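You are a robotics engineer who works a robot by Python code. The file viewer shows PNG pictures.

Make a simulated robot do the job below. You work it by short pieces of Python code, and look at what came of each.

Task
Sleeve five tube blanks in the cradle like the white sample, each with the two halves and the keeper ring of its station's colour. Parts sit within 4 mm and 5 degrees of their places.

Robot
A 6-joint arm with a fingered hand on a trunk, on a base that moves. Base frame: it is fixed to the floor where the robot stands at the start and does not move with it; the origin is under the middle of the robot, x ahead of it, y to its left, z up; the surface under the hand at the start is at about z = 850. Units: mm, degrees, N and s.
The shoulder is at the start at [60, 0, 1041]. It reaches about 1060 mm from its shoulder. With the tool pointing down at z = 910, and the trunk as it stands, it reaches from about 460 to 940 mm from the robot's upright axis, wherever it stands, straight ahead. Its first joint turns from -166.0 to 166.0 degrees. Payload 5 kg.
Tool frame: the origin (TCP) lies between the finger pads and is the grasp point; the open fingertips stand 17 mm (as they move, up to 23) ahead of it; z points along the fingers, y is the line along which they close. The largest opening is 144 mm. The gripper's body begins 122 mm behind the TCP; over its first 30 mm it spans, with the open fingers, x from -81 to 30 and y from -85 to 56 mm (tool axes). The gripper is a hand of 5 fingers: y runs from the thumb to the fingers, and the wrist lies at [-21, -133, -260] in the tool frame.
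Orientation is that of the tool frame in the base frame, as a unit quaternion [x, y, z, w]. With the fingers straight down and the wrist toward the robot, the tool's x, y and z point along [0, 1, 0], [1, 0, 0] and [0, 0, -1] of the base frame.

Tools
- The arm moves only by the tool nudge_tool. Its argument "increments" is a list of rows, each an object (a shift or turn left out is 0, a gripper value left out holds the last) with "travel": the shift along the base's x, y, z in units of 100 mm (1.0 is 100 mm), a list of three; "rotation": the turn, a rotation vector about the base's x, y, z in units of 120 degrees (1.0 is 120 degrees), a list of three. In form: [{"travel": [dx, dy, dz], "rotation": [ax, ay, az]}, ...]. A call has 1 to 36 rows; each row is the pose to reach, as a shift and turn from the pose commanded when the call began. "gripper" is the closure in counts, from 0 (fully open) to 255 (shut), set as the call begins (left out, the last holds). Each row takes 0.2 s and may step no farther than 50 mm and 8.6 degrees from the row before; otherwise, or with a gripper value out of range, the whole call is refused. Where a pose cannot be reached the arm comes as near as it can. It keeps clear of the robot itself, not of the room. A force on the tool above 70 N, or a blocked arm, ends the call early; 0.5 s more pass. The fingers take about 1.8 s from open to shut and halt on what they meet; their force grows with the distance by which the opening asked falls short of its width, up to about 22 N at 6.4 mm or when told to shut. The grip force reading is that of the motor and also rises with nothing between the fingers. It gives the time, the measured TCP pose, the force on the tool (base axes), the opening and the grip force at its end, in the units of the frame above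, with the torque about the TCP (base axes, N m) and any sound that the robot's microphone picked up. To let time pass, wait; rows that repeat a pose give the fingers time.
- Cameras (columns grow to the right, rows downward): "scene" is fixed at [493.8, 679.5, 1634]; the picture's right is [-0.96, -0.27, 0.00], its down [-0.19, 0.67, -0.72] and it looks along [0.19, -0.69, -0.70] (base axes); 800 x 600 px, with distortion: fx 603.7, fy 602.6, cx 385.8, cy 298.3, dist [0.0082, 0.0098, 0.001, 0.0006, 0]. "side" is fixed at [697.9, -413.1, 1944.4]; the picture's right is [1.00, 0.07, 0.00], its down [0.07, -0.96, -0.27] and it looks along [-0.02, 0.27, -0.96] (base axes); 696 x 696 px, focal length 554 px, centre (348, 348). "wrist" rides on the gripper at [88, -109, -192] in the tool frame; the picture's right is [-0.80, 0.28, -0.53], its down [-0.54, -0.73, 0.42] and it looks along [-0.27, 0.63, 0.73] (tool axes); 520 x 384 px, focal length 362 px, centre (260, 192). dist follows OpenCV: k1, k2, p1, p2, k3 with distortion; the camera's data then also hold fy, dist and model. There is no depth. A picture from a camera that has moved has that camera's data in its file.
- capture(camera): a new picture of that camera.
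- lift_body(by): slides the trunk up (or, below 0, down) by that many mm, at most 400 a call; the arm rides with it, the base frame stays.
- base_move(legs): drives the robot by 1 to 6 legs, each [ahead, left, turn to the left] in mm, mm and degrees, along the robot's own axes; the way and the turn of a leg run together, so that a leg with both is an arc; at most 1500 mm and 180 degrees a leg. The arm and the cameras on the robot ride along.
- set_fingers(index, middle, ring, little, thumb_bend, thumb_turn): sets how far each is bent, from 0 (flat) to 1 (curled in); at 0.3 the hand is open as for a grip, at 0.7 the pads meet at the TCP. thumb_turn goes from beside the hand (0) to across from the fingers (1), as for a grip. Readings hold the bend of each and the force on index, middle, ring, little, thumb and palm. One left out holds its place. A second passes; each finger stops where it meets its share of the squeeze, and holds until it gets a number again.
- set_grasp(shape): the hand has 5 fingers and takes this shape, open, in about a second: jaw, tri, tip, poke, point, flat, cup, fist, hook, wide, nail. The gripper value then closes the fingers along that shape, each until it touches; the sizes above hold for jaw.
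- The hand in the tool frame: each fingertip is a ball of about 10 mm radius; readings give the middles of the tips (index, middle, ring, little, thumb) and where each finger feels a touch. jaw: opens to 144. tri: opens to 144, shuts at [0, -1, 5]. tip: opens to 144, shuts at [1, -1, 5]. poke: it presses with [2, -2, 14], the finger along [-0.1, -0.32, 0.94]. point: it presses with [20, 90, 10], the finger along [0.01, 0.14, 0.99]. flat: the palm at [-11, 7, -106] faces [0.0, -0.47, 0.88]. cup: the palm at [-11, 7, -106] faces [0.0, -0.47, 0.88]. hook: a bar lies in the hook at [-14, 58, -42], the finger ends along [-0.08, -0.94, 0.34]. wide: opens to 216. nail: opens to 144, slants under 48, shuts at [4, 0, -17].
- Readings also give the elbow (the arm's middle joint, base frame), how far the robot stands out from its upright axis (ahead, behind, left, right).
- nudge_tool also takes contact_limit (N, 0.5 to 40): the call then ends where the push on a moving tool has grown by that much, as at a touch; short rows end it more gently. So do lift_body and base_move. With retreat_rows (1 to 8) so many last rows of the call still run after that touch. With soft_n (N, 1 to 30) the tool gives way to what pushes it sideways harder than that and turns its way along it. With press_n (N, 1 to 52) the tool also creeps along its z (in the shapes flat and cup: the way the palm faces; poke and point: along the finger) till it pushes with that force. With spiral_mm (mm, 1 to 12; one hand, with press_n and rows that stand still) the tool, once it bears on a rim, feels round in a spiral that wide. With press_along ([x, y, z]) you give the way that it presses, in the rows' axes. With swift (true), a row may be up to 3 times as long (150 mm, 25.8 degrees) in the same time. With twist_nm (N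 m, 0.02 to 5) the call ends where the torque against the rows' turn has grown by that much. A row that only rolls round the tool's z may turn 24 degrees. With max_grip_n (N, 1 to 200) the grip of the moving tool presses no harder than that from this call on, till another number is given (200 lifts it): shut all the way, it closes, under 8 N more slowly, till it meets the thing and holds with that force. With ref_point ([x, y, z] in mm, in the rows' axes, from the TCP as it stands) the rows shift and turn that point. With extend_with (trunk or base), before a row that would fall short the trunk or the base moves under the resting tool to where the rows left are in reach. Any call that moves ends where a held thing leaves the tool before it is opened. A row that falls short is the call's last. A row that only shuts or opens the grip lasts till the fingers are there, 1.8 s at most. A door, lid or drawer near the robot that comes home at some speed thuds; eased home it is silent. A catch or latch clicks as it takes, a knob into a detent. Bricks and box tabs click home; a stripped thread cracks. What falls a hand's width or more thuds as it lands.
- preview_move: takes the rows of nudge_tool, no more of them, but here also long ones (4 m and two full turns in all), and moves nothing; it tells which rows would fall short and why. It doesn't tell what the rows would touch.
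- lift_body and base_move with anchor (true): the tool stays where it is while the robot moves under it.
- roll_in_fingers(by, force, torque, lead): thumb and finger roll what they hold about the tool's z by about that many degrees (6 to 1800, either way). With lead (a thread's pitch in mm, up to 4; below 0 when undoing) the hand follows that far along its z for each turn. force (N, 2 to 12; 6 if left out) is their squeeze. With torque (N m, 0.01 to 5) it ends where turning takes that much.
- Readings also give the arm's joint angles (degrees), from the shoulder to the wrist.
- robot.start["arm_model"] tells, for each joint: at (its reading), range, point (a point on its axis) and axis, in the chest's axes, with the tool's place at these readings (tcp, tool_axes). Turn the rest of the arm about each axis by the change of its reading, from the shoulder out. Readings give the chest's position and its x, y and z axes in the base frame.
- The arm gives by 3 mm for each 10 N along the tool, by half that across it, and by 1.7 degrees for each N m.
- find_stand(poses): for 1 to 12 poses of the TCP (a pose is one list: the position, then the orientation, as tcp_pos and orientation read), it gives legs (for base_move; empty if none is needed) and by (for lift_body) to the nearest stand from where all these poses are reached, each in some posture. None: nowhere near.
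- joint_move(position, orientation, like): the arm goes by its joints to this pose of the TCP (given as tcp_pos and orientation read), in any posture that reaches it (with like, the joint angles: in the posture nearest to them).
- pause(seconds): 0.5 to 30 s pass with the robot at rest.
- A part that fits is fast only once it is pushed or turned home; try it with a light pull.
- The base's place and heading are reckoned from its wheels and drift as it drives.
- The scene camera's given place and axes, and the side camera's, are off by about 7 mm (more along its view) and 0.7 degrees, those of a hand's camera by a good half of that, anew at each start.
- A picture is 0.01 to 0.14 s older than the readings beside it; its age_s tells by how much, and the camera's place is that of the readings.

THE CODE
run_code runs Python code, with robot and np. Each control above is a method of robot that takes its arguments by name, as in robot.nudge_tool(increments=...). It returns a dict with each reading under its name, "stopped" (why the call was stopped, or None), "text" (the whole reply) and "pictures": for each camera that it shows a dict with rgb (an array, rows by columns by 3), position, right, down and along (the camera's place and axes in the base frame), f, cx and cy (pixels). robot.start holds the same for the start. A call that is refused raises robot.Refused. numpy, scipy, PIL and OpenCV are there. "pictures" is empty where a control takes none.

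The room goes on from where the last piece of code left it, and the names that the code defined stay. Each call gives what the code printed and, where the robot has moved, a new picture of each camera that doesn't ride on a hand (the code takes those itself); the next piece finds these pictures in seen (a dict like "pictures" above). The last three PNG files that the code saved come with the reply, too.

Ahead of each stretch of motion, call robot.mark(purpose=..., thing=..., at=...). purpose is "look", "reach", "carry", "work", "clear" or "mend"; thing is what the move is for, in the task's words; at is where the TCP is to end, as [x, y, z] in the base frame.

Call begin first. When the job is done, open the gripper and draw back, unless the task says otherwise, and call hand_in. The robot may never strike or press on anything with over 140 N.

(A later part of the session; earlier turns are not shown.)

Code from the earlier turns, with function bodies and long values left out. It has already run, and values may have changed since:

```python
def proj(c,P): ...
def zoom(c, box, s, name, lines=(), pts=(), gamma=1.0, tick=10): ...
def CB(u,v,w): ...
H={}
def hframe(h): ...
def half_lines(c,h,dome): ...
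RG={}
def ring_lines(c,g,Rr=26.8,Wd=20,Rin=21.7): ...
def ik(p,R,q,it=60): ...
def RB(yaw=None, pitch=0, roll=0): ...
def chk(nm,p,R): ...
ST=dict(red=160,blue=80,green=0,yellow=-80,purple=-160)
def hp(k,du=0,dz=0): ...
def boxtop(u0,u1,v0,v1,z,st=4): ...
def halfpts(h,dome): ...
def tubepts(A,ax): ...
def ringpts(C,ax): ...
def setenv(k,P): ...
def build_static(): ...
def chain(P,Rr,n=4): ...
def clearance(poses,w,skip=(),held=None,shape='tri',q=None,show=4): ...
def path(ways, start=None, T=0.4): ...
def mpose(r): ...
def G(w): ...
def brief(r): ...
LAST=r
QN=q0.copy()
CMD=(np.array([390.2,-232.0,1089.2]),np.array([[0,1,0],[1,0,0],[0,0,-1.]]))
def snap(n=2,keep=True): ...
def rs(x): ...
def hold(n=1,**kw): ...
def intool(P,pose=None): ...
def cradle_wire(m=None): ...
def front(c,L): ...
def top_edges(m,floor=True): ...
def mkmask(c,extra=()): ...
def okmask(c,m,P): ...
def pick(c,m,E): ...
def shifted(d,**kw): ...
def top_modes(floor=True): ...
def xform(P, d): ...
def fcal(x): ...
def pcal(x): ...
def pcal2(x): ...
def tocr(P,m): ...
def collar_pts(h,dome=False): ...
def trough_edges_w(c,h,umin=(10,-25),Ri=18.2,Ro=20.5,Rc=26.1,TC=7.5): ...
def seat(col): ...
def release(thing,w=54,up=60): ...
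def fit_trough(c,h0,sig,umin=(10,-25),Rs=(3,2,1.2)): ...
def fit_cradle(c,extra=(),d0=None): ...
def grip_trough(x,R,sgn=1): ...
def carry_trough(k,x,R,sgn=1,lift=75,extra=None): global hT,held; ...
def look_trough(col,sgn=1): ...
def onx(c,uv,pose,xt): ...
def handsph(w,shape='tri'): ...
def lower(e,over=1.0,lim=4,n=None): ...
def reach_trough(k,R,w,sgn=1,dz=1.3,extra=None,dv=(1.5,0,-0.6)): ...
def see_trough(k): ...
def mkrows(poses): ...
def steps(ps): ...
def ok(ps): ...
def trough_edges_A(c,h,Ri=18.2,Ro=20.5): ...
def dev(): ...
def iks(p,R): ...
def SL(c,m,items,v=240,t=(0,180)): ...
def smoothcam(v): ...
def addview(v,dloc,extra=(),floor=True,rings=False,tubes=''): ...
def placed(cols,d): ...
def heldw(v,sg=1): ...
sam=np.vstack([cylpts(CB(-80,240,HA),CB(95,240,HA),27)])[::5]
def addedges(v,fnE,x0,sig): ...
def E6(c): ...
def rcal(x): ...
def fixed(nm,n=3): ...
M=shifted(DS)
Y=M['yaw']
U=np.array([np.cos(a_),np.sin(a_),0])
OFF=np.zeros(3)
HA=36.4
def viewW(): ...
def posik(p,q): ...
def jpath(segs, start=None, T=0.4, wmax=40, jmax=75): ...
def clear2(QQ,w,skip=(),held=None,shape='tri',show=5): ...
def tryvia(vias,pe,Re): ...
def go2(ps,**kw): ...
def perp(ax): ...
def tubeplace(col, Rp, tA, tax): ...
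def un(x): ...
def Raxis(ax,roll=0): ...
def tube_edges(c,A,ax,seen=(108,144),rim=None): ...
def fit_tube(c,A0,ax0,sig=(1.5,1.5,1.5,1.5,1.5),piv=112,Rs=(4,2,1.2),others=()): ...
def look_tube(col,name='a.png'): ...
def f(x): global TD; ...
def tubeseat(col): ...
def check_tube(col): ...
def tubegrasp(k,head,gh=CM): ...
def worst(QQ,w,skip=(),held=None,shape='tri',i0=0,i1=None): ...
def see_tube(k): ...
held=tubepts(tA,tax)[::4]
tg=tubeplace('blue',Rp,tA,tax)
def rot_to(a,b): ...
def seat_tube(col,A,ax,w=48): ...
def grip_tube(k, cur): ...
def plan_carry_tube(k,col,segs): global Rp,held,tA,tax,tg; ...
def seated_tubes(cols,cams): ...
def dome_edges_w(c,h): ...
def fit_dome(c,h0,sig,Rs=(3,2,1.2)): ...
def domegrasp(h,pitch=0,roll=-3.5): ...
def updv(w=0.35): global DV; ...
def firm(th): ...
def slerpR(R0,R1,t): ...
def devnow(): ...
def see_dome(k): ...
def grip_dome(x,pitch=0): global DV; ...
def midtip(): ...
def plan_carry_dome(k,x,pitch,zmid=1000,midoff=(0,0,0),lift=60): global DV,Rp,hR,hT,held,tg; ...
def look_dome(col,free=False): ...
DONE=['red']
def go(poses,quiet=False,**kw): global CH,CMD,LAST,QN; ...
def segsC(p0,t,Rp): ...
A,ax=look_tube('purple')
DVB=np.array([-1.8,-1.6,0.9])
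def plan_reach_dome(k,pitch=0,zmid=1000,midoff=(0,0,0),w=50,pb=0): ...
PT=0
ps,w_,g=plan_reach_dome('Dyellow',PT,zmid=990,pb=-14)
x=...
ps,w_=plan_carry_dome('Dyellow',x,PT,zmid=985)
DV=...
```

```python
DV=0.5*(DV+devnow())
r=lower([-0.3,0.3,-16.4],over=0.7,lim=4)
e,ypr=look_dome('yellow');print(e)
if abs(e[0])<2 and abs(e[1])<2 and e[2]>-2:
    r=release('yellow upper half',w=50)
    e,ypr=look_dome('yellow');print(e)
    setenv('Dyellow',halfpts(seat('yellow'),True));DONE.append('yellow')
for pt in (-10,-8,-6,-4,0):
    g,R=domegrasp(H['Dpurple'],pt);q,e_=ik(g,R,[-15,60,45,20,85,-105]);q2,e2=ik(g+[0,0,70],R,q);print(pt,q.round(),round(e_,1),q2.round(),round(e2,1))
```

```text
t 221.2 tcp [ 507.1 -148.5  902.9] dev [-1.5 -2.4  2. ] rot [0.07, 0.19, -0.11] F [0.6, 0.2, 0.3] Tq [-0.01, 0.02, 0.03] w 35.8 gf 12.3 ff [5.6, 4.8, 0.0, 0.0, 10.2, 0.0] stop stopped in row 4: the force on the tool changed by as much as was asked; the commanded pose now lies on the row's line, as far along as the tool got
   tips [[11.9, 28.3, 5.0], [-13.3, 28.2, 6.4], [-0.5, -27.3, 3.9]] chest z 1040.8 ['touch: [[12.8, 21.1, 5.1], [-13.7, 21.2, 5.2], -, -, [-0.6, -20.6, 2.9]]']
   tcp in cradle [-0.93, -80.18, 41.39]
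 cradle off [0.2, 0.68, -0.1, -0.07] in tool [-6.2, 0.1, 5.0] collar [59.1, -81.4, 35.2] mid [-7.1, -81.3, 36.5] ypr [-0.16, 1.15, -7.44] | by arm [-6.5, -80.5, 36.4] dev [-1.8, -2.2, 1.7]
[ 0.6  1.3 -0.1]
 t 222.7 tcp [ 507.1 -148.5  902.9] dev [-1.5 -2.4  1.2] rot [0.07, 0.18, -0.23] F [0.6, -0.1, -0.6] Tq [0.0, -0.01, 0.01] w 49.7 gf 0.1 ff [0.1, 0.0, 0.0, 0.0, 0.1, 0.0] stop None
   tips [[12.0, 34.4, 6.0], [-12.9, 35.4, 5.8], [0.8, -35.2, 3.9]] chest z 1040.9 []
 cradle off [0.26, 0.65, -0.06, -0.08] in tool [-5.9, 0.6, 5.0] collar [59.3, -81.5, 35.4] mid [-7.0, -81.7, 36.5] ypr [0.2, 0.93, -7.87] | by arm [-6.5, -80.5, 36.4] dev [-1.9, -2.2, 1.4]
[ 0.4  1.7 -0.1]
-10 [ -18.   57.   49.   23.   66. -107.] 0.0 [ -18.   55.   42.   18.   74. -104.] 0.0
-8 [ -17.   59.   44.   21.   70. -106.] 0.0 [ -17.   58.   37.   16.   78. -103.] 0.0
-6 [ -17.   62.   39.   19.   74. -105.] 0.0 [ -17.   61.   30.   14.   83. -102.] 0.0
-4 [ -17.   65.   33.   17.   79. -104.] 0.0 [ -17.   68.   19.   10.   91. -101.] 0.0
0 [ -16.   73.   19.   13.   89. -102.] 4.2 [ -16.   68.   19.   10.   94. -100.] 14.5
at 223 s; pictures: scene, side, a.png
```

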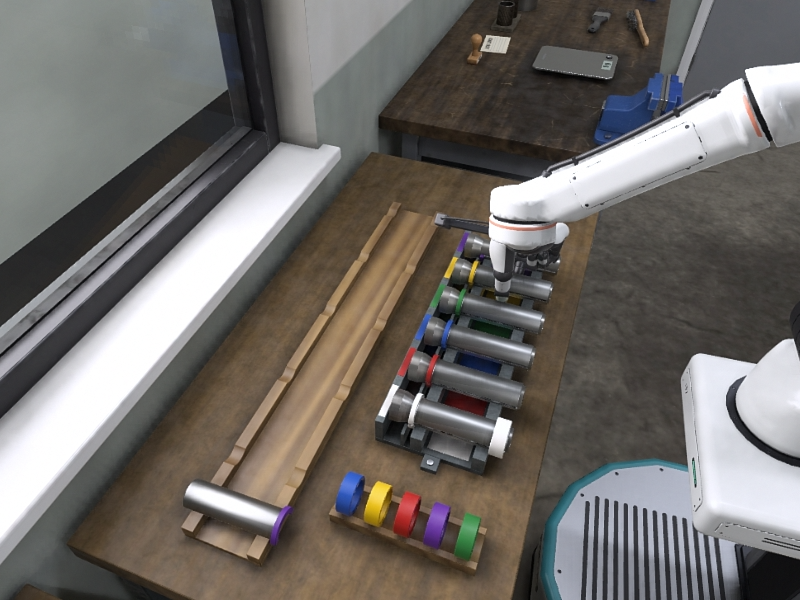

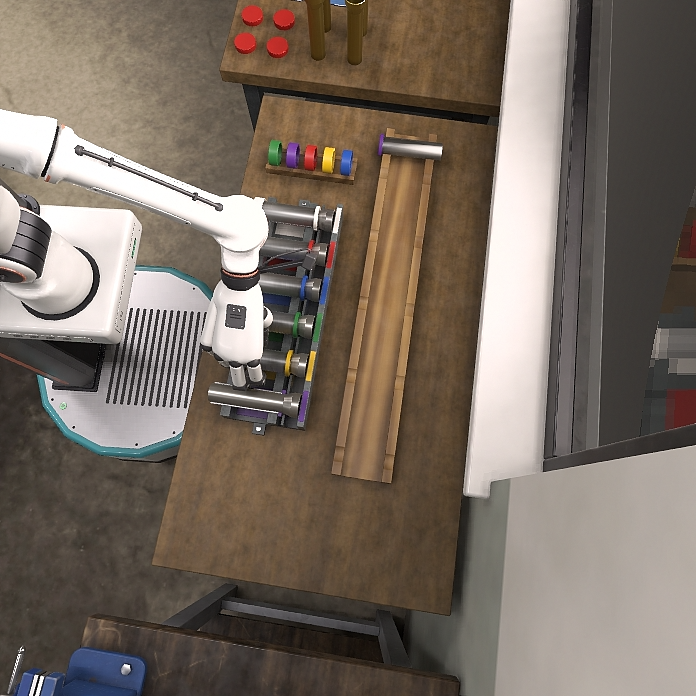

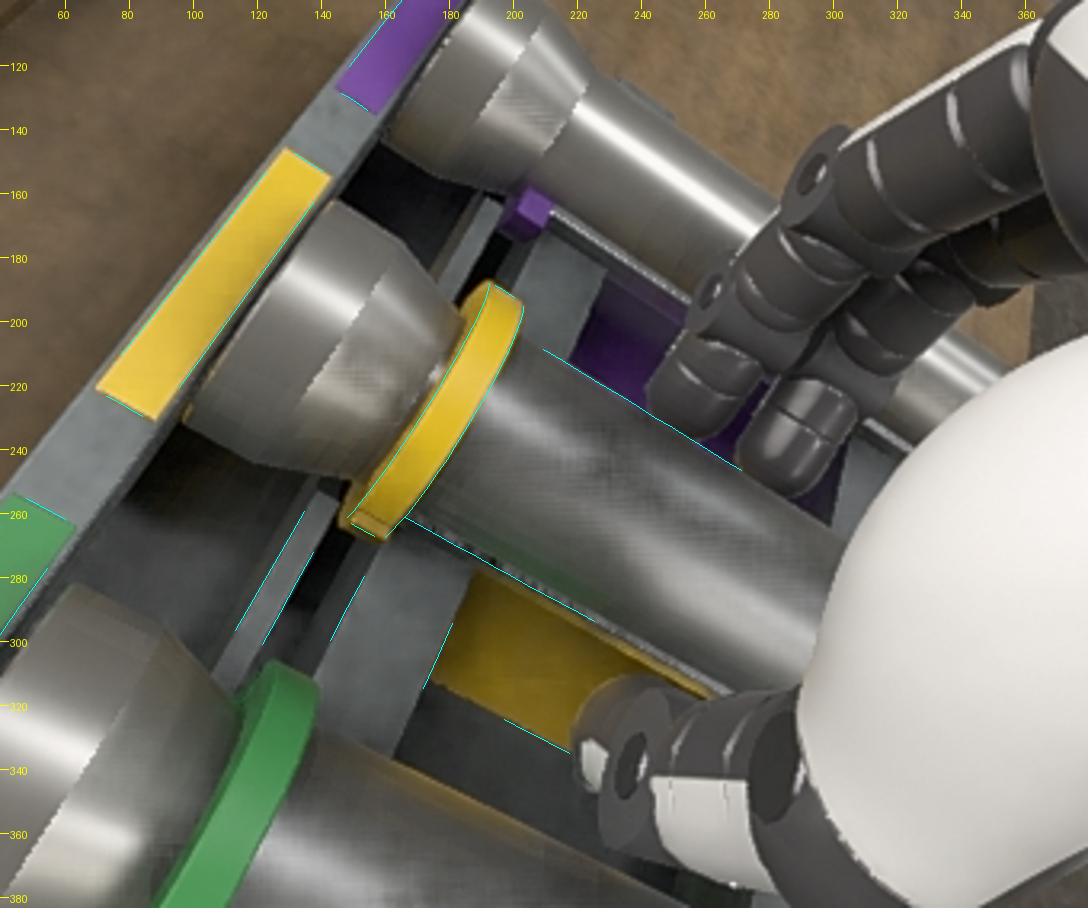

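```python
PT=-7
ps,w_,g=plan_reach_dome('Dpurple',PT,zmid=995)
if w_>8 and ok(ps):
    robot.mark(purpose='reach',thing='purple upper half',at=g.round(1).tolist())
    r=go2(ps)
    x=see_dome('Dpurple')
```

```text
rows 29 q min [ -18.   -0.   38.  -67.   27. -104.] max [ -1.  61. 119.  23.  79.  99.] | near: [('Dyellow', (1.9, 0.0, [-12.0, 34.0, 6.0])), ('Tyellow', (2.6, 0.0, [-12.0, 34.0, 6.0])), ('tube_yellow', (5.1, 0.0, [12.0, 34.0, 6.0])), ('Dgreen', (5.6, 0.0, [0.0, -45.0, -13.0])), ('tube_purple', (6.7, 0.0, [-12.0, 56.0, -9.0])), ('Dpurple', (6.9, 28.0, [0.0, -36.0, 4.0]))]
 worst 16.6
  every row is in reach (np.float64(27.8), np.float64(8.01))
 t 229.3 tcp [785.2 367.2 901.5] dev [-2.  -1.2  2.9] rot [-0.12, 0.25, -0.32] F [0.7, 0.2, 0.3] Tq [-0.02, 0.01, 0.01] w 49.7 gf 0.0 ff [0.1, 0.0, 0.0, 0.0, 0.0, 0.0] stop None
   tips [[12.0, 34.4, 6.0], [-12.9, 35.4, 5.8], [0.8, -35.2, 3.9]] chest z 1040.9 []
 dome off [-1.4, 0.38, -0.0, -0.79, 0.0, 0.0] dev [-1.2 -1.3  3.7]
at 229 s; pictures: scene, side, b.png
```

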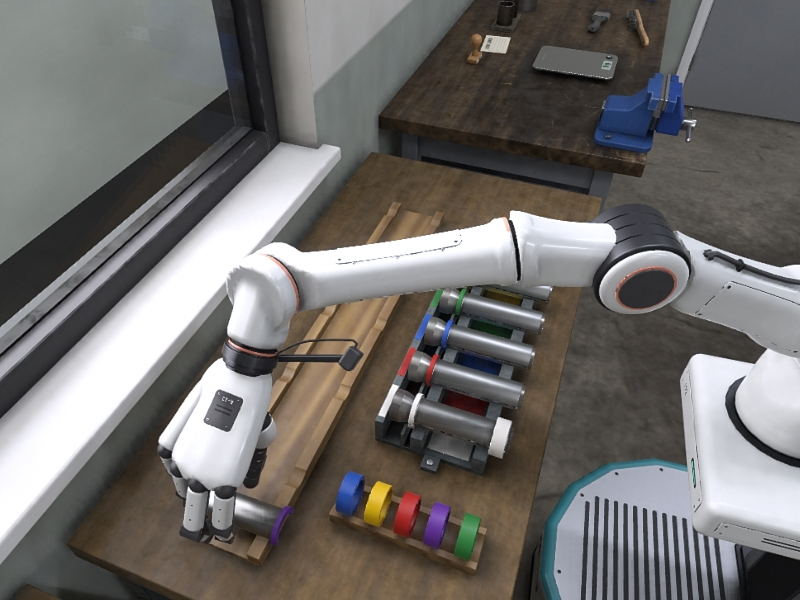

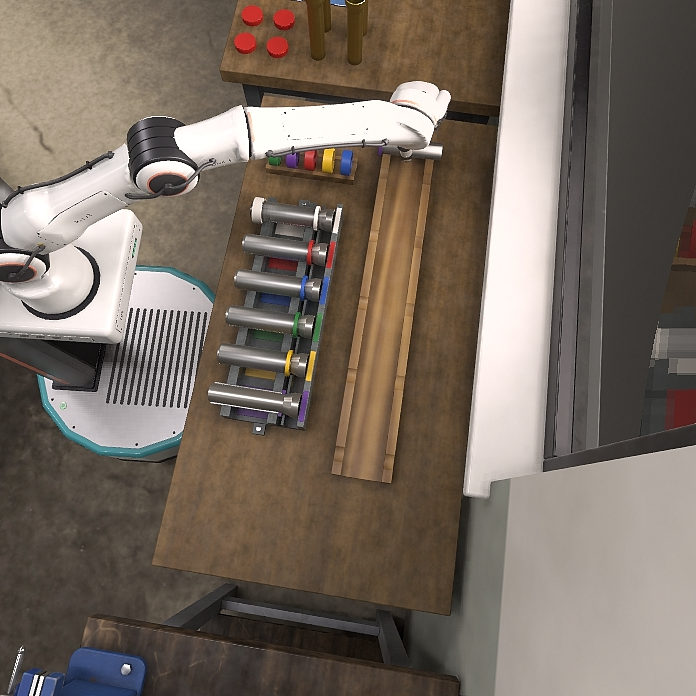

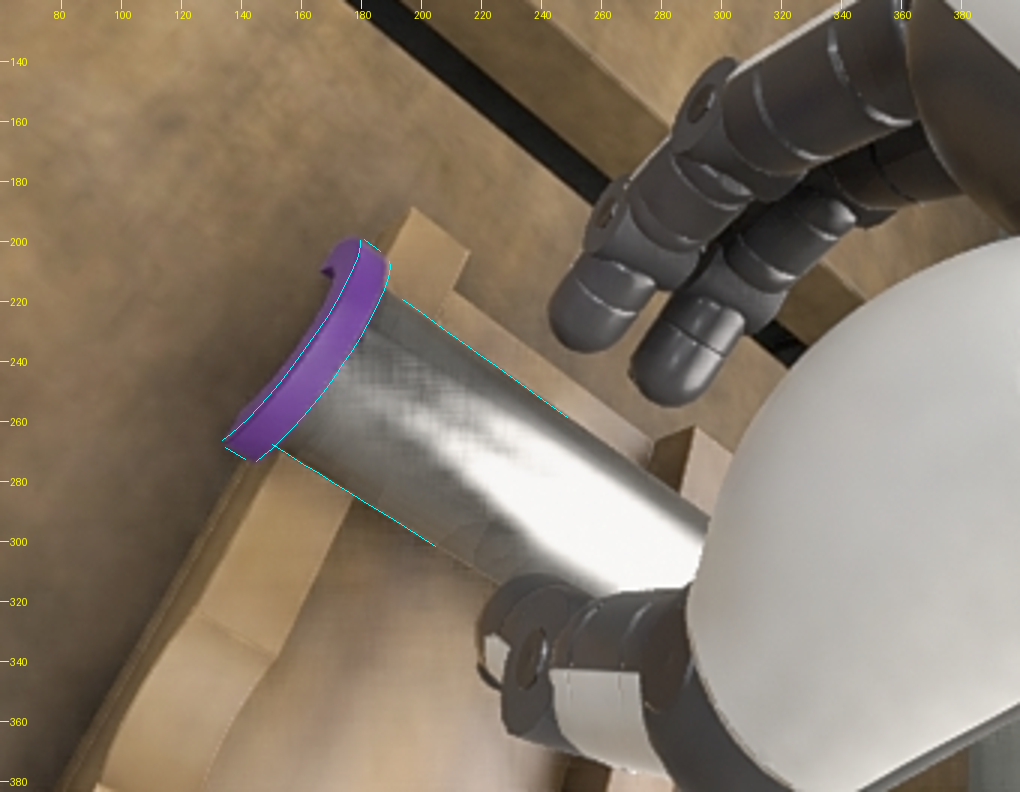

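```python
DV=np.array([-1.6,-1.3,2.7]);g,R=domegrasp(x,PT)
r=go(path([(g-DV,R,60)],T=0.2));DV=0.5*(DV+devnow())
r=hold(gripper=255,max_grip_n=12);print(' at',(mpose(r)[0]-g).round(1));DV=0.5*(DV+devnow())
DVB=np.array([-2.0,-2.0,1.3])
ps,w_=plan_carry_dome('Dpurple',x,PT,zmid=995)
if w_>8 and ok(ps) and firm(9) and min(LAST['finger forces'][:2])>2:
    robot.mark(purpose='carry',thing='purple upper half',at=tg.round(1).tolist())
    r=go2(ps);DV=DVB.copy()
    e,ypr=look_dome('purple');print(e)
```

```text
t 230.3 tcp [784.3 366.8 877.8] dev [-1.  -1.3  0.7] rot [-0.21, 0.27, 0.12] F [-0.3, -0.2, 0.7] Tq [0.0, 0.06, 0.02] w 49.7 gf 0.1 ff [0.1, 0.0, 0.1, 0.0, 0.0, 0.0] stop None
   tips [[12.0, 34.4, 6.0], [-12.9, 35.4, 5.8], [0.8, -35.2, 3.9]] chest z 1041.0 []
 t 231.6 tcp [784.8 366.7 877.5] dev [-0.5 -1.4  0.4] rot [-0.1, 0.26, 0.12] F [0.2, 0.4, -0.9] Tq [0.02, -0.03, 0.01] w 38.0 gf 12.0 ff [5.3, 6.6, 0.0, 0.0, 12.0, 0.1] stop None
   tips [[12.0, 28.0, 5.1], [-12.7, 27.5, 5.4], [-0.1, -29.9, 3.1]] chest z 1040.9 ['touch: [[12.2, 19.4, 3.8], [-12.9, 19.9, 5.4], -, -, [-0.1, -22.3, 3.1]]']
 at [ 1.1 -0.1 -2.3]
 rows 29 q min [ -17.   -4.   43.  -68.   25. -105.] max [ 10.  59. 122.  27.  80.  85.] | near: [('held-rack', (2.7, 0.0)), ('tube_purple', (4.1, 28.0, [12.0, 29.0, 6.0])), ('Tpurple', (6.4, 28.0, [12.0, 29.0, 6.0])), ('held-tube_purple', (6.5, 28.0)), ('table', (14.5, 0.0, [0.0, -31.0, 4.0])), ('held-Tpurple', (14.9, 28.0)), ('rack', (15.9, 0.0, [12.0, 34.0, 2.0])), ('Dyellow', (16.8, 28.0, [0.0, -37.0, -8.0]))]
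 worst 36.2 hT [-4.2 -1.1  5.4]
  every row is in reach (np.float64(31.2), np.float64(8.12))
 t 238.7 tcp [ 498.7 -228.6  918.7] dev [-2.1 -1.9  1.2] rot [-0.04, -0.04, 0.1] F [0.6, 0.4, -1.6] Tq [-0.01, 0.05, -0.02] w 36.1 gf 11.7 ff [5.9, 5.2, 0.0, 0.0, 11.3, 0.1] stop None
   tips [[12.9, 27.9, 6.7], [-12.4, 27.7, 5.9], [-0.1, -29.9, 3.1]] chest z 1041.1 ['touch: [[12.1, 20.3, 4.9], [-12.4, 20.2, 7.8], -, -, [0.1, -20.4, 2.2]]']
 cradle off [-0.77, 0.02, -0.33, 0.07] in tool [-6.8, -0.1, 5.8] collar [57.5, -163.3, 51.0] mid [-8.6, -160.9, 52.6] ypr [-2.07, 1.35, -0.56] | by arm [-6.6, -160.0, 52.3] dev [-2.0, -1.7, 1.8]
[  2.2   0.9 -16.2]
at 239 s; pictures: scene, side, a.png
```

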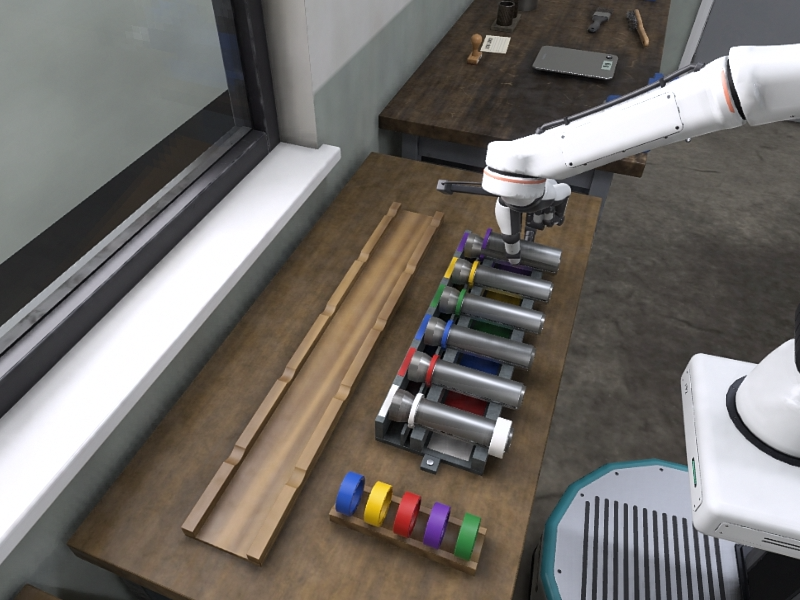

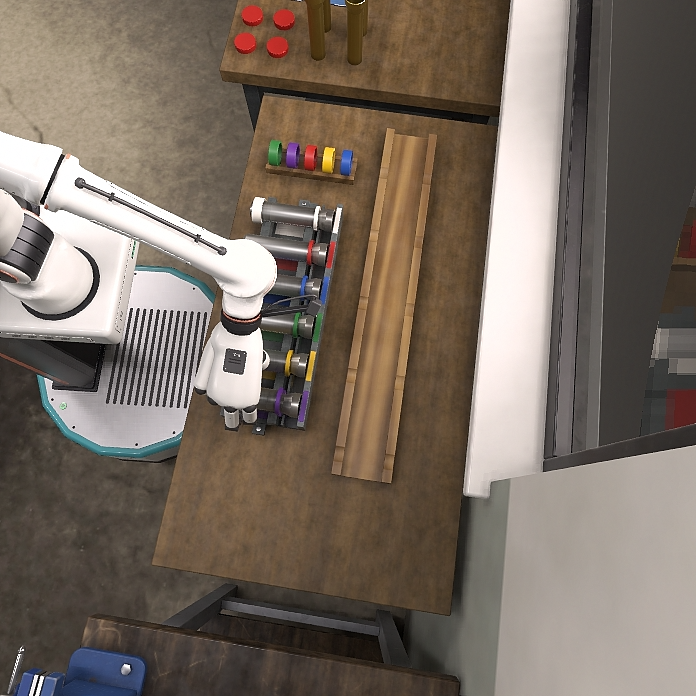

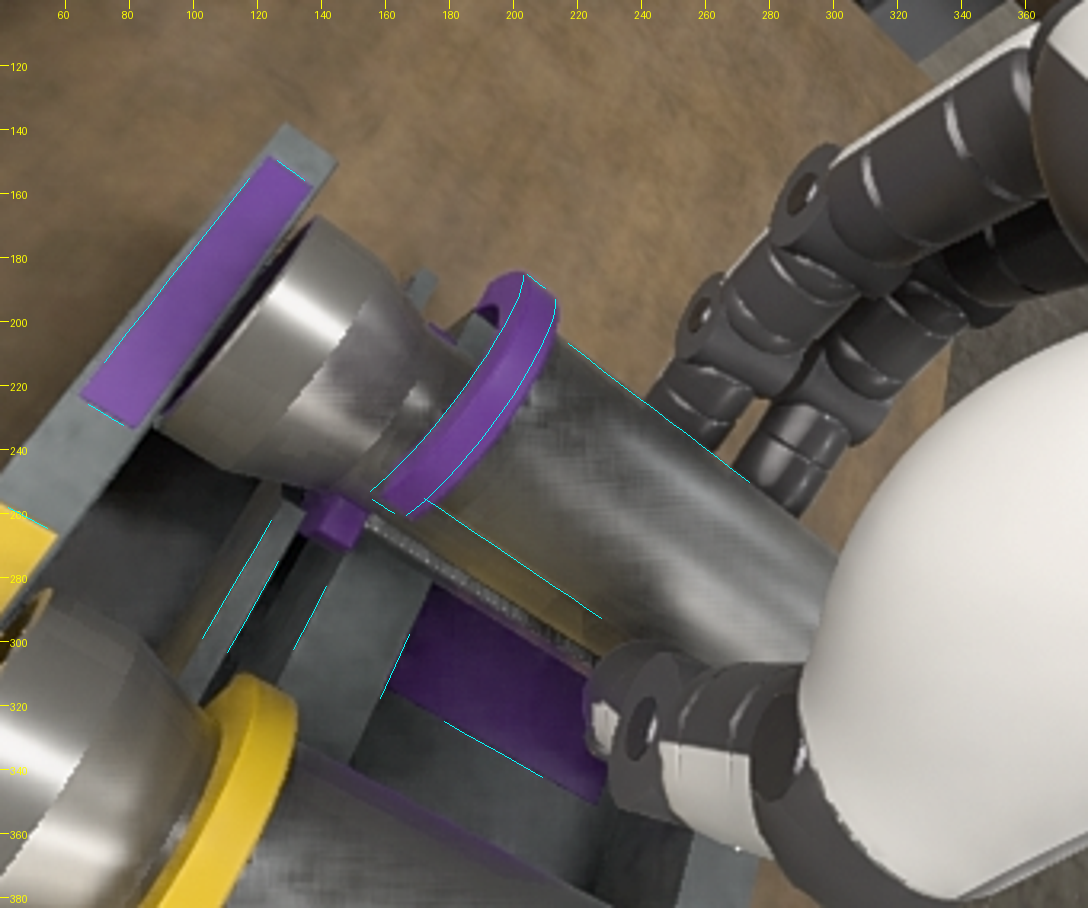

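```python
v,c=viewW();p,R=mpose(LAST)
d,L=fit_cradle(c,[held@R.T+p,sam]+[tubepts(*tubeseat(k_))[::7] for k_ in ST]+[halfpts(seat(k_),True)[::3] for k_ in DONE]+placed(list(ST),OFF),np.zeros(4));m=shifted(d)
for du in (-2,-3,-4,-5):
    h0=np.r_[p+R@hT+du*U,Y,0,0];x=fit_dome(c,h0,[2,1,.03,.7,1,1.0],Rs=(2,1.5,1.2))
    C,a,b,n=hframe(x);print(du,'collar',tocr(C+66.25*a,m).round(1),'mid',tocr(C,m).round(1),(x[3:]-[m['yaw'],0,0]).round(2),intool(C))
    if du==-4: xs=x
zoom(c,(110,160,300,320),6,'a.png',lines=L+[proj(c,e[1]) for e in dome_edges_w(c,xs)],gamma=0.6,tick=20)
C,a,b,n=hframe(xs);h2=np.r_[CB(*tocr(C,m)),xs[3]-d[3],xs[4:]];s2=fixed('scene',2);d2=fixed('side',2)
u=proj(s2,h2[:3])[0];zoom(s2,(u[0]-60,u[1]-35,u[0]+60,u[1]+45),8,'b.png',lines=half_lines(s2,h2,True),gamma=.7)
u=proj(d2,h2[:3])[0];zoom(d2,(u[0]-45,u[1]-30,u[0]+60,u[1]+30),9,'c.png',lines=half_lines(d2,h2,True),gamma=.7)
```

```text
-2 collar [  58.1 -161.    54.1] mid [  -8.2 -160.9   52.6] [-0.1 -1.3  0.7] [-6.3 -0.1  5.7]
-3 collar [  57.3 -161.7   53.1] mid [  -8.9 -161.    52.6] [-0.6 -0.5  0.3] [-7.1 -0.   5.8]
-4 collar [  57.6 -161.4   53.4] mid [  -8.7 -161.    52.6] [-0.4 -0.7  0.5] [-6.8 -0.   5.8]
-5 collar [  56.9 -161.8   52.5] mid [  -9.3 -161.1   52.6] [-0.6  0.   0.5] [-7.5  0.1  5.9]
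at 239 s; pictures: a.png, b.png, c.png
```

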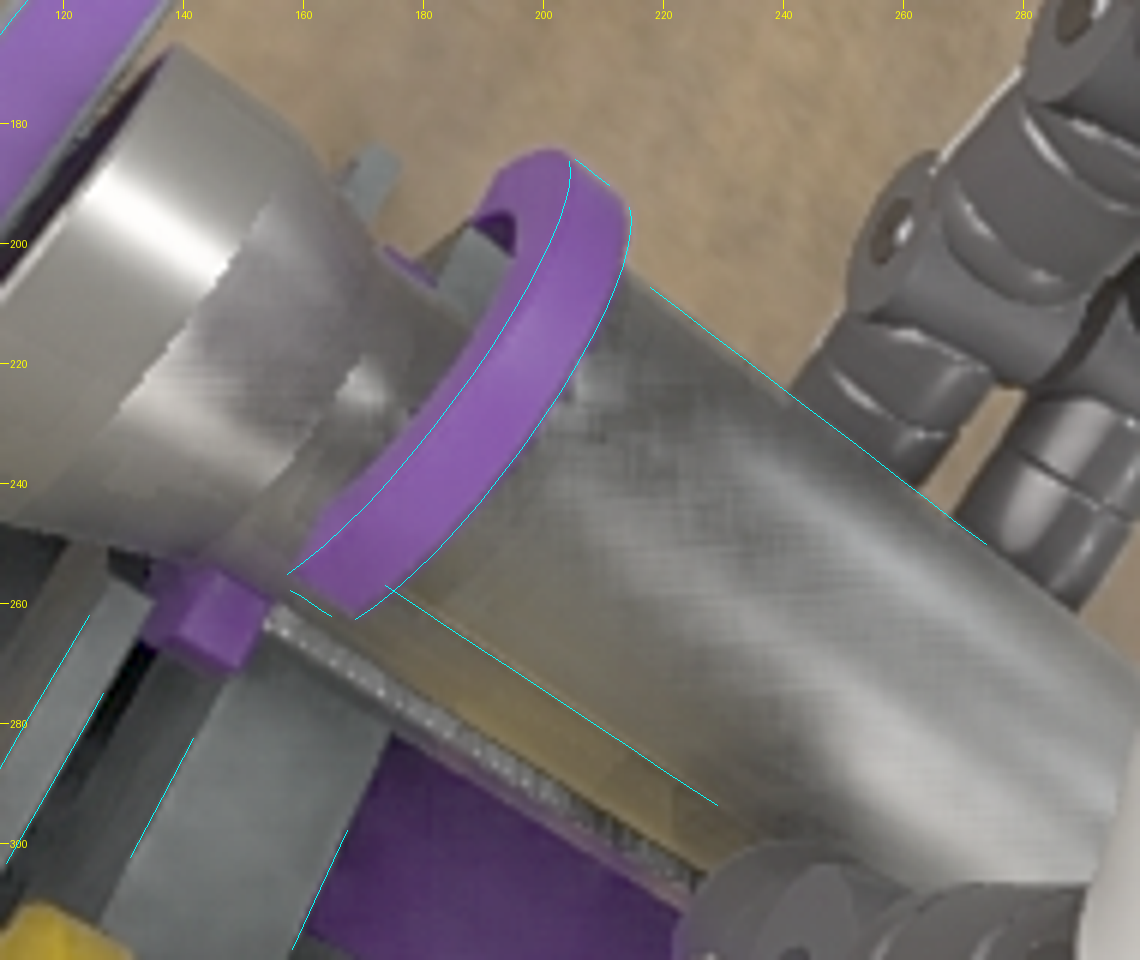

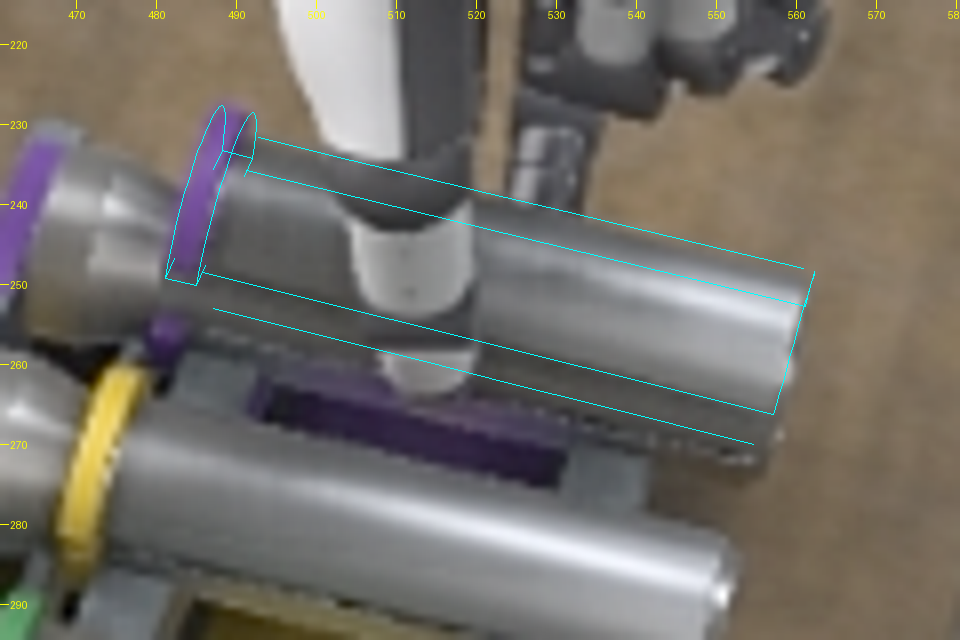

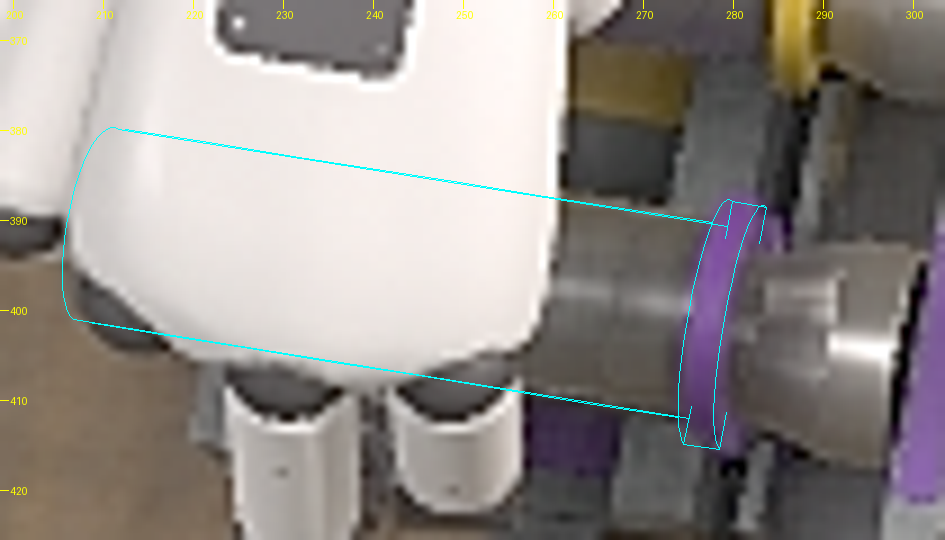

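```python
hT[0]=-6.9;DV=0.5*(DV+devnow())
r=lower([2.5,0.1,-16.6],over=0.7,lim=4)
e,ypr=look_dome('purple');print(e)
if abs(e[0])<2 and abs(e[1])<2.2 and e[2]>-2:
    r=release('purple upper half',w=50)
    e,ypr=look_dome('purple');print(e)
    setenv('Dpurple',halfpts(seat('purple'),True));DONE.append('purple')
print(RG)
```

```text
t 240.4 tcp [ 501.8 -228.   902.5] dev [-1.5 -1.2  2.3] rot [-0.04, -0.04, 0.1] F [0.7, 1.5, -0.2] Tq [0.01, -0.01, 0.02] w 36.2 gf 12.0 ff [5.3, 5.3, 0.0, 0.0, 11.6, 0.0] stop stopped in row 4: the force on the tool changed by as much as was asked; the commanded pose now lies on the row's line, as far along as the tool got
   tips [[12.9, 27.9, 6.7], [-12.4, 27.7, 5.9], [0.3, -28.6, 4.0]] chest z 1041.1 ['touch: [[12.9, 19.4, 4.3], [-12.8, 20.3, 7.2], -, -, [-0.6, -21.7, 3.1]]']
   tcp in cradle [1.28, -159.83, 40.99]
 cradle off [-0.67, 0.16, -0.17, 0.02] in tool [-7.4, 1.1, 5.6] collar [60.1, -161.9, 34.4] mid [-6.1, -161.3, 36.6] ypr [-0.48, 1.86, -4.24] | by arm [-6.2, -159.1, 36.4] dev [-1.1, -1.4, 2.3]
[-0.4  1.3 -0.2]
 t 241.9 tcp [ 501.7 -228.3  902.5] dev [-1.6 -1.5  1.5] rot [-0.16, -0.15, 0.11] F [-0.5, -0.3, 0.6] Tq [-0.02, 0.0, 0.0] w 50.1 gf 0.2 ff [0.0, 0.0, 0.0, 0.1, 0.1, 0.1] stop None
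   tips [[13.0, 35.0, 6.5], [-12.0, 34.7, 5.0], [-0.2, -35.8, 3.6]] chest z 1041.2 []
 cradle off [-0.73, 0.4, -0.14, -0.01] in tool [-8.1, 0.8, 5.7] collar [59.5, -162.8, 33.2] mid [-6.7, -161.6, 36.5] ypr [-1.05, 2.86, -5.92] | by arm [-6.3, -159.4, 36.4] dev [-1.1, -1.6, 2.7]
[ 0.2  1.6 -0.1]
{'green': array([492. , 325.3, 889.9,  -5.4]), 'purple': array([531.8, 321.6, 889.9,  -5.4]), 'red': array([571.4, 317.8, 889.9,  -5.4]), 'yellow': array([611.1, 314.1, 889.9,  -5.4]), 'blue': array([650.9, 310.3, 889.9,  -5.4])}
at 242 s; pictures: scene, side, a.png
```

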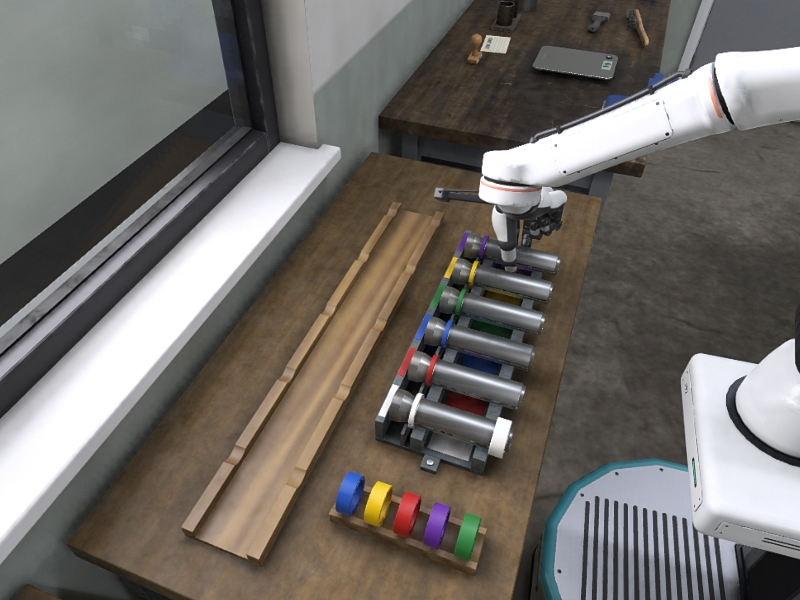

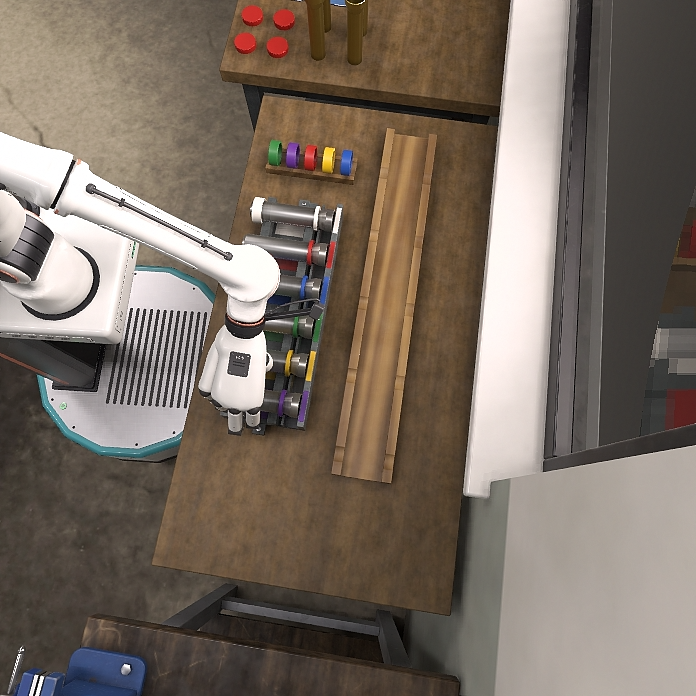

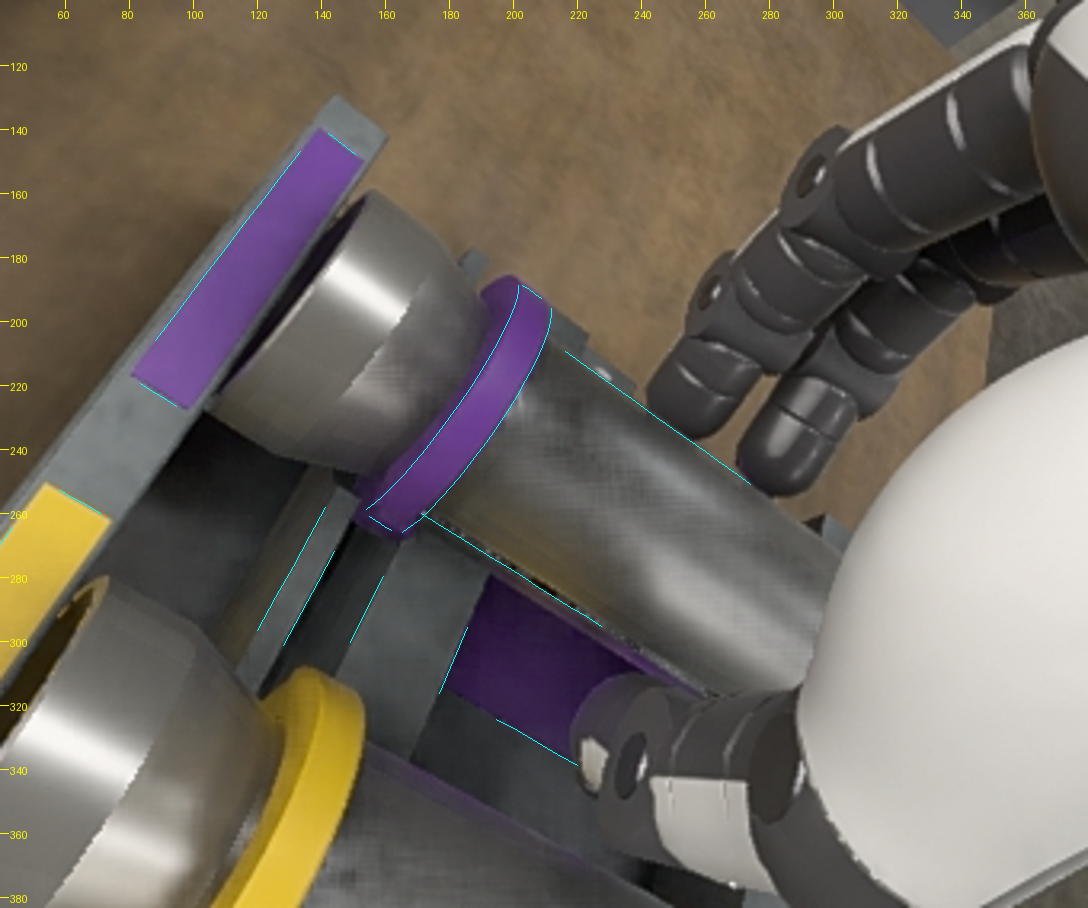

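```python
RR=26.7
def ringTCP(C,h,roll=-2,pitch=0):
    R=RB(pitch=pitch,roll=roll);return np.array(C)-R@[0.6,-1,4.7+h],R
def ringseat(col): return CB(-65.3,ST[col],HA)
print(tocr(np.array(RG['red'][:3]),M))
setenv('tmp',ringpts(ringseat('blue'),U))
for h in (5,7,8):
    for roll in (0,-1,-2,-3):
        g,R=ringTCP(ringseat('green'),h,roll);q=ik(g,R,QN)[0];w=2*np.sqrt(36.7**2-h*h)-20-1
        print(h,roll,round(w,1),end='');clear2(np.array([q,q]),w,shape='tip',show=4)
setenv('tmp',None)
DV=np.array([-1.5,-1.5,1.5])
HG=7.5;RO=-1.5
g,R=ringTCP(RG['red'][:3],HG,RO);gc=g-DV;p0=CMD[0]
ps,QQ=jpath([('L',p0+[0,0,32],None,90),('L',p0+[4,25,72],None,200),('L',gc+[-3,-40,75],R,260),('L',gc+[0,0,45],R,140)],wmax=40,jmax=90)
clear2(QQ,50,show=6);print(worst(QQ,50,i0=3));ok(ps);clear2(QQ[-2:],144,shape='tip',show=6)
```

```text
[ 19.2 390.1  28.4]
5 0 51.7 rows 2 q min [-11.   1. 128. -62.  81. 103.] max [-11.   1. 128. -62.  81. 103.] | near: [('Dyellow', (1.9, 0.0, [2.0, 52.0, -9.0])), ('tmp', (4.7, 0.0, [0.0, -45.0, -13.0])), ('cradle', (4.8, 0.0, [1.0, 35.0, 6.0])), ('tube_yellow', (5.1, 1.0, [2.0, 52.0, -9.0]))]
5 -1 51.7 rows 2 q min [-11.   1. 128. -63.  81. 104.] max [-11.   1. 128. -63.  81. 104.] | near: [('Dyellow', (2.7, 0.0, [2.0, 52.0, -9.0])), ('tmp', (4.0, 0.0, [0.0, -45.0, -13.0])), ('cradle', (5.3, 1.0, [1.0, 35.0, 6.0])), ('Dgreen', (5.7, 0.0, [1.0, 35.0, 6.0]))]
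5 -2 51.7 rows 2 q min [-12.   1. 128. -64.  82. 105.] max [-12.   1. 128. -64.  82. 105.] | near: [('tmp', (3.3, 0.0, [0.0, -45.0, -13.0])), ('Dyellow', (3.5, 0.0, [2.0, 52.0, -9.0])), ('cradle', (5.3, 0.0, [0.0, -37.0, 4.0])), ('Dgreen', (5.7, 0.0, [1.0, 35.0, 6.0]))]
5 -3 51.7 rows 2 q min [-13.   2. 128. -64.  83. 105.] max [-13.   2. 128. -64.  83. 105.] | near: [('tmp', (2.6, 0.0, [0.0, -45.0, -13.0])), ('Dyellow', (4.4, 1.0, [2.0, 52.0, -9.0])), ('cradle', (4.9, 1.0, [0.0, -37.0, 4.0])), ('Dgreen', (5.7, 0.0, [1.0, 35.0, 6.0]))]
7 0 51.1 rows 2 q min [-11.   0. 128. -62.  81. 103.] max [-11.   0. 128. -62.  81. 103.] | near: [('Dyellow', (3.2, 1.0, [2.0, 52.0, -9.0])), ('Dgreen', (5.7, 1.0, [1.0, 35.0, 6.0])), ('tmp', (5.9, 0.0, [0.0, -42.0, -8.0])), ('cradle', (6.4, 1.0, [1.0, 35.0, 6.0]))]
7 -1 51.1 rows 2 q min [-11.   1. 128. -63.  82. 104.] max [-11.   1. 128. -63.  82. 104.] | near: [('Dyellow', (4.1, 1.0, [2.0, 52.0, -9.0])), ('tmp', (5.2, 0.0, [0.0, -45.0, -13.0])), ('Dgreen', (5.7, 0.0, [1.0, 35.0, 6.0])), ('Tgreen', (6.5, 0.0, [1.0, 35.0, 6.0]))]
7 -2 51.1 rows 2 q min [-12.   1. 128. -64.  83. 104.] max [-12.   1. 128. -64.  83. 104.] | near: [('tmp', (4.5, 1.0, [0.0, -45.0, -13.0])), ('Dyellow', (4.9, 0.0, [2.0, 52.0, -9.0])), ('Dgreen', (5.7, 0.0, [1.0, 35.0, 6.0])), ('Tgreen', (6.5, 0.0, [0.0, -37.0, 4.0]))]
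7 -3 51.1 rows 2 q min [-13.   2. 128. -65.  83. 105.] max [-13.   2. 128. -65.  83. 105.] | near: [('tmp', (3.7, 0.0, [0.0, -45.0, -13.0])), ('Dgreen', (5.8, 1.0, [1.0, 35.0, 6.0])), ('Dyellow', (5.8, 0.0, [2.0, 52.0, -9.0])), ('cradle', (6.4, 1.0, [0.0, -37.0, 4.0]))]
8 0 50.6 rows 2 q min [-11.   0. 128. -62.  81. 103.] max [-11.   0. 128. -62.  81. 103.] | near: [('Dyellow', (3.9, 1.0, [2.0, 52.0, -9.0])), ('Dgreen', (5.7, 0.0, [1.0, 35.0, 6.0])), ('tmp', (6.5, 1.0, [0.0, -42.0, -8.0])), ('Tgreen', (6.6, 1.0, [1.0, 35.0, 6.0]))]
8 -1 50.6 rows 2 q min [-11.   1. 128. -63.  82. 103.] max [-11.   1. 128. -63.  82. 103.] | near: [('Dyellow', (4.8, 1.0, [2.0, 52.0, -9.0])), ('Dgreen', (5.7, 0.0, [1.0, 35.0, 6.0])), ('tmp', (5.9, 1.0, [0.0, -42.0, -8.0])), ('Tgreen', (6.7, 0.0, [1.0, 35.0, 6.0]))]
8 -2 50.6 rows 2 q min [-12.   1. 128. -64.  83. 104.] max [-12.   1. 128. -64.  83. 104.] | near: [('tmp', (5.1, 0.0, [0.0, -45.0, -13.0])), ('Dyellow', (5.7, 1.0, [2.0, 52.0, -9.0])), ('Dgreen', (5.8, 1.0, [1.0, 35.0, 6.0])), ('Tgreen', (6.8, 1.0, [0.0, -36.0, 4.0]))]
8 -3 50.6 rows 2 q min [-13.   2. 128. -65.  84. 105.] max [-13.   2. 128. -65.  84. 105.] | near: [('tmp', (4.3, 0.0, [0.0, -45.0, -13.0])), ('Dgreen', (5.8, 1.0, [1.0, 35.0, 6.0])), ('Tgreen', (6.6, 0.0, [0.0, -36.0, 4.0])), ('Dyellow', (6.6, 0.0, [2.0, 52.0, -9.0]))]
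 rows 17 q min [-42.   9.  60. -74.  77.  80.] max [ 10.  44. 113. -67. 132.  92.] | near: [('Tpurple', (2.8, 0.0, [12.0, 34.0, 6.0])), ('Dpurple', (2.8, 0.0, [12.0, 34.0, 6.0])), ('tube_purple', (5.7, 0.0, [12.0, 34.0, 6.0])), ('Dyellow', (5.8, 0.0, [0.0, -45.0, -13.0])), ('tube_yellow', (8.8, 0.0, [0.0, -48.0, -19.0])), ('Tyellow', (9.2, 0.0, [0.0, -42.0, -8.0]))]
24.5
  every row is in reach (np.float64(48.8), np.float64(0.73))
 rows 2 q min [-42.  43.  60. -74. 131.  90.] max [-42.  44.  62. -74. 132.  90.] | near: [('sample', (49.8, 0.0, [1.0, 81.0, 6.0])), ('cradle', (51.3, 1.0, [1.0, 81.0, 6.0])), ('Rred', (58.4, 0.0, [0.0, -83.0, 4.0])), ('Ryellow', (64.0, 0.0, [0.0, -83.0, 4.0])), ('Rpurple', (65.2, 0.0, [0.0, -83.0, 4.0])), ('rack', (77.6, 0.5, [0.0, -83.0, 4.0]))]
at 242 s; pictures: scene, side
```

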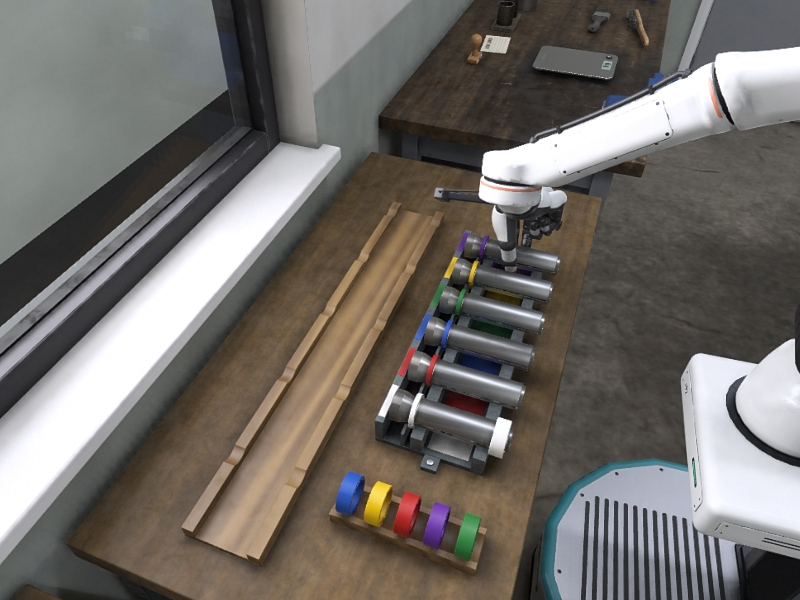

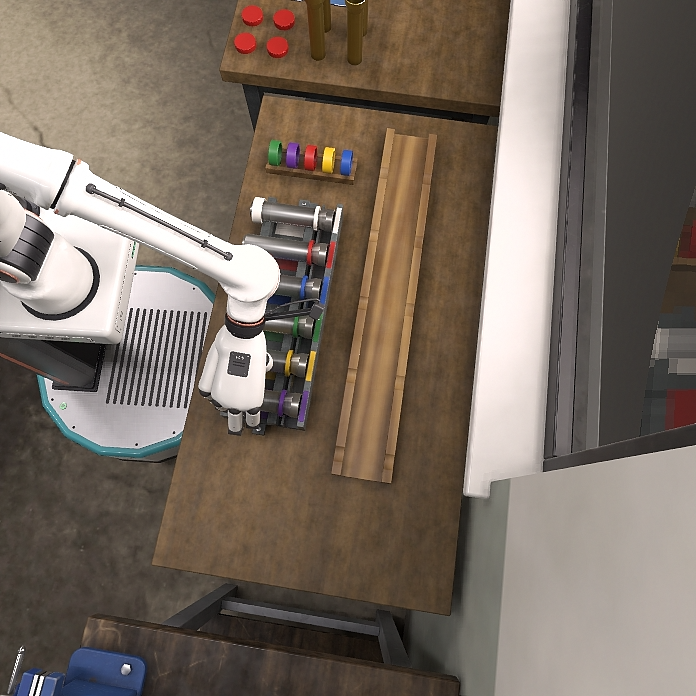

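```python
RO=-1.7
pp=[ringTCP(CB(-99,ST[c_],HA),HG,RO) for c_ in ['purple','yellow','green','blue','red']]
for p_,R_ in pp: print(p_.round(),ik(p_,R_,QN)[0].round())
t_=robot.preview_move(increments=mkrows([(pp[0][0]+[0,0,80],pp[0][1])]+pp))['text'];print(t_[:400])
g,R=ringTCP(RG['red'][:3],HG,RO);gc=g-DV;p0=CMD[0]
ps,QQ=jpath([('L',p0+[0,0,32],None,90),('L',p0+[4,25,72],None,200),('L',gc+[-3,-40,75],R,235),('L',gc+[0,0,45],R,140)],wmax=40,jmax=90)
if 'every row is in reach' in t_ and ok(ps):
    robot.mark(purpose='reach',thing='red keeper ring',at=g.round(1).tolist())
    r=go2(ps)
    r=robot.set_grasp(shape='tip');LAST=r;print(r['text'][:700])
    v,c=viewW()
    zoom(c,(60,100,400,384),3.2,'a.png',lines=sum([ring_lines(c,RG[k]) for k in RG],[]),gamma=0.7,tick=20)
```

```text
[ 401. -219.  910.] [ 13.  -6. 136. -66.  65.  95.]
[ 409. -140.  910.] [ -0.  -7. 136. -65.  75. 100.]
[416. -60. 910.] [-13.  -4. 133. -63.  83. 105.]
[424.  20. 910.] [-25.   1. 128. -61.  90. 109.]
[431.  99. 910.] [-34.   8. 120. -59.  96. 112.]
every row is in reach
fingertips at the last pose, as now bent (base frame): [[439.0, 62.0, 907.0], [414.0, 64.0, 908.0], [396.0, 112.0, 992.0], [379.0, 116.0, 1003.0], [433.0, 134.0, 907.0]]
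  every row is in reach (np.float64(44.3), np.float64(0.66))
 t 246.8 tcp [569.3 317.3 947.9] dev [-2.9 -1.4  2.2] rot [-0.02, 0.03, -0.1] F [-0.5, 0.8, 0.4] Tq [-0.03, -0.02, -0.01] w 49.9 gf 0.0 ff [0.0, 0.0, 0.0, 0.0, 0.0, 0.1] stop None
   tips [[13.0, 35.0, 6.5], [-12.0, 34.7, 5.0], [-0.2, -35.8, 3.6]] chest z 1041.5 []
time_s: 247.7
tcp_pos: [569.2, 317.4, 948.0]
orientation: [0.999, -0.048, -0.001, 0.015]
force: [-0.2, -0.1, 0.0]
torque: [0.0, 0.01, 0.0]
width: 142.7
gripper_force: 0.1
shape: tip
bend: [0.31, 0.91, 0.95, 0.96, 0.3, 0.97]
finger forces: [0.0, 0.0, 0.0, 0.0, 0.0, 0.1]
fingertips: [[3.5, 78.2, 5.5], [-13.0, -4.6, -62.0], [-36.0, -10.6, -79.1], [-50.8, -11.4, -88.0], [0.4, -82.1, 3.1]]
joint angles: [-42.4, 43.4, 0.0, 61.3, -73.8, 131.9, 89.7]
elbow: [259.7, 183.1, 1272.5]
trunk travel left (down, up): [-450.0, 140.0]
robot x, y, heading: [-2.5, -0.2, 0.2]
stands out: [687.0, 319.0, 516.0, 319.0]
chest position: [1.5, 1.5, 1041.5]
chest axes: [[1.0, 0.0, -0.0011], [0.0, 1.0, -0.0017], [0.0011
at 248 s; pictures: scene, side, a.png
```

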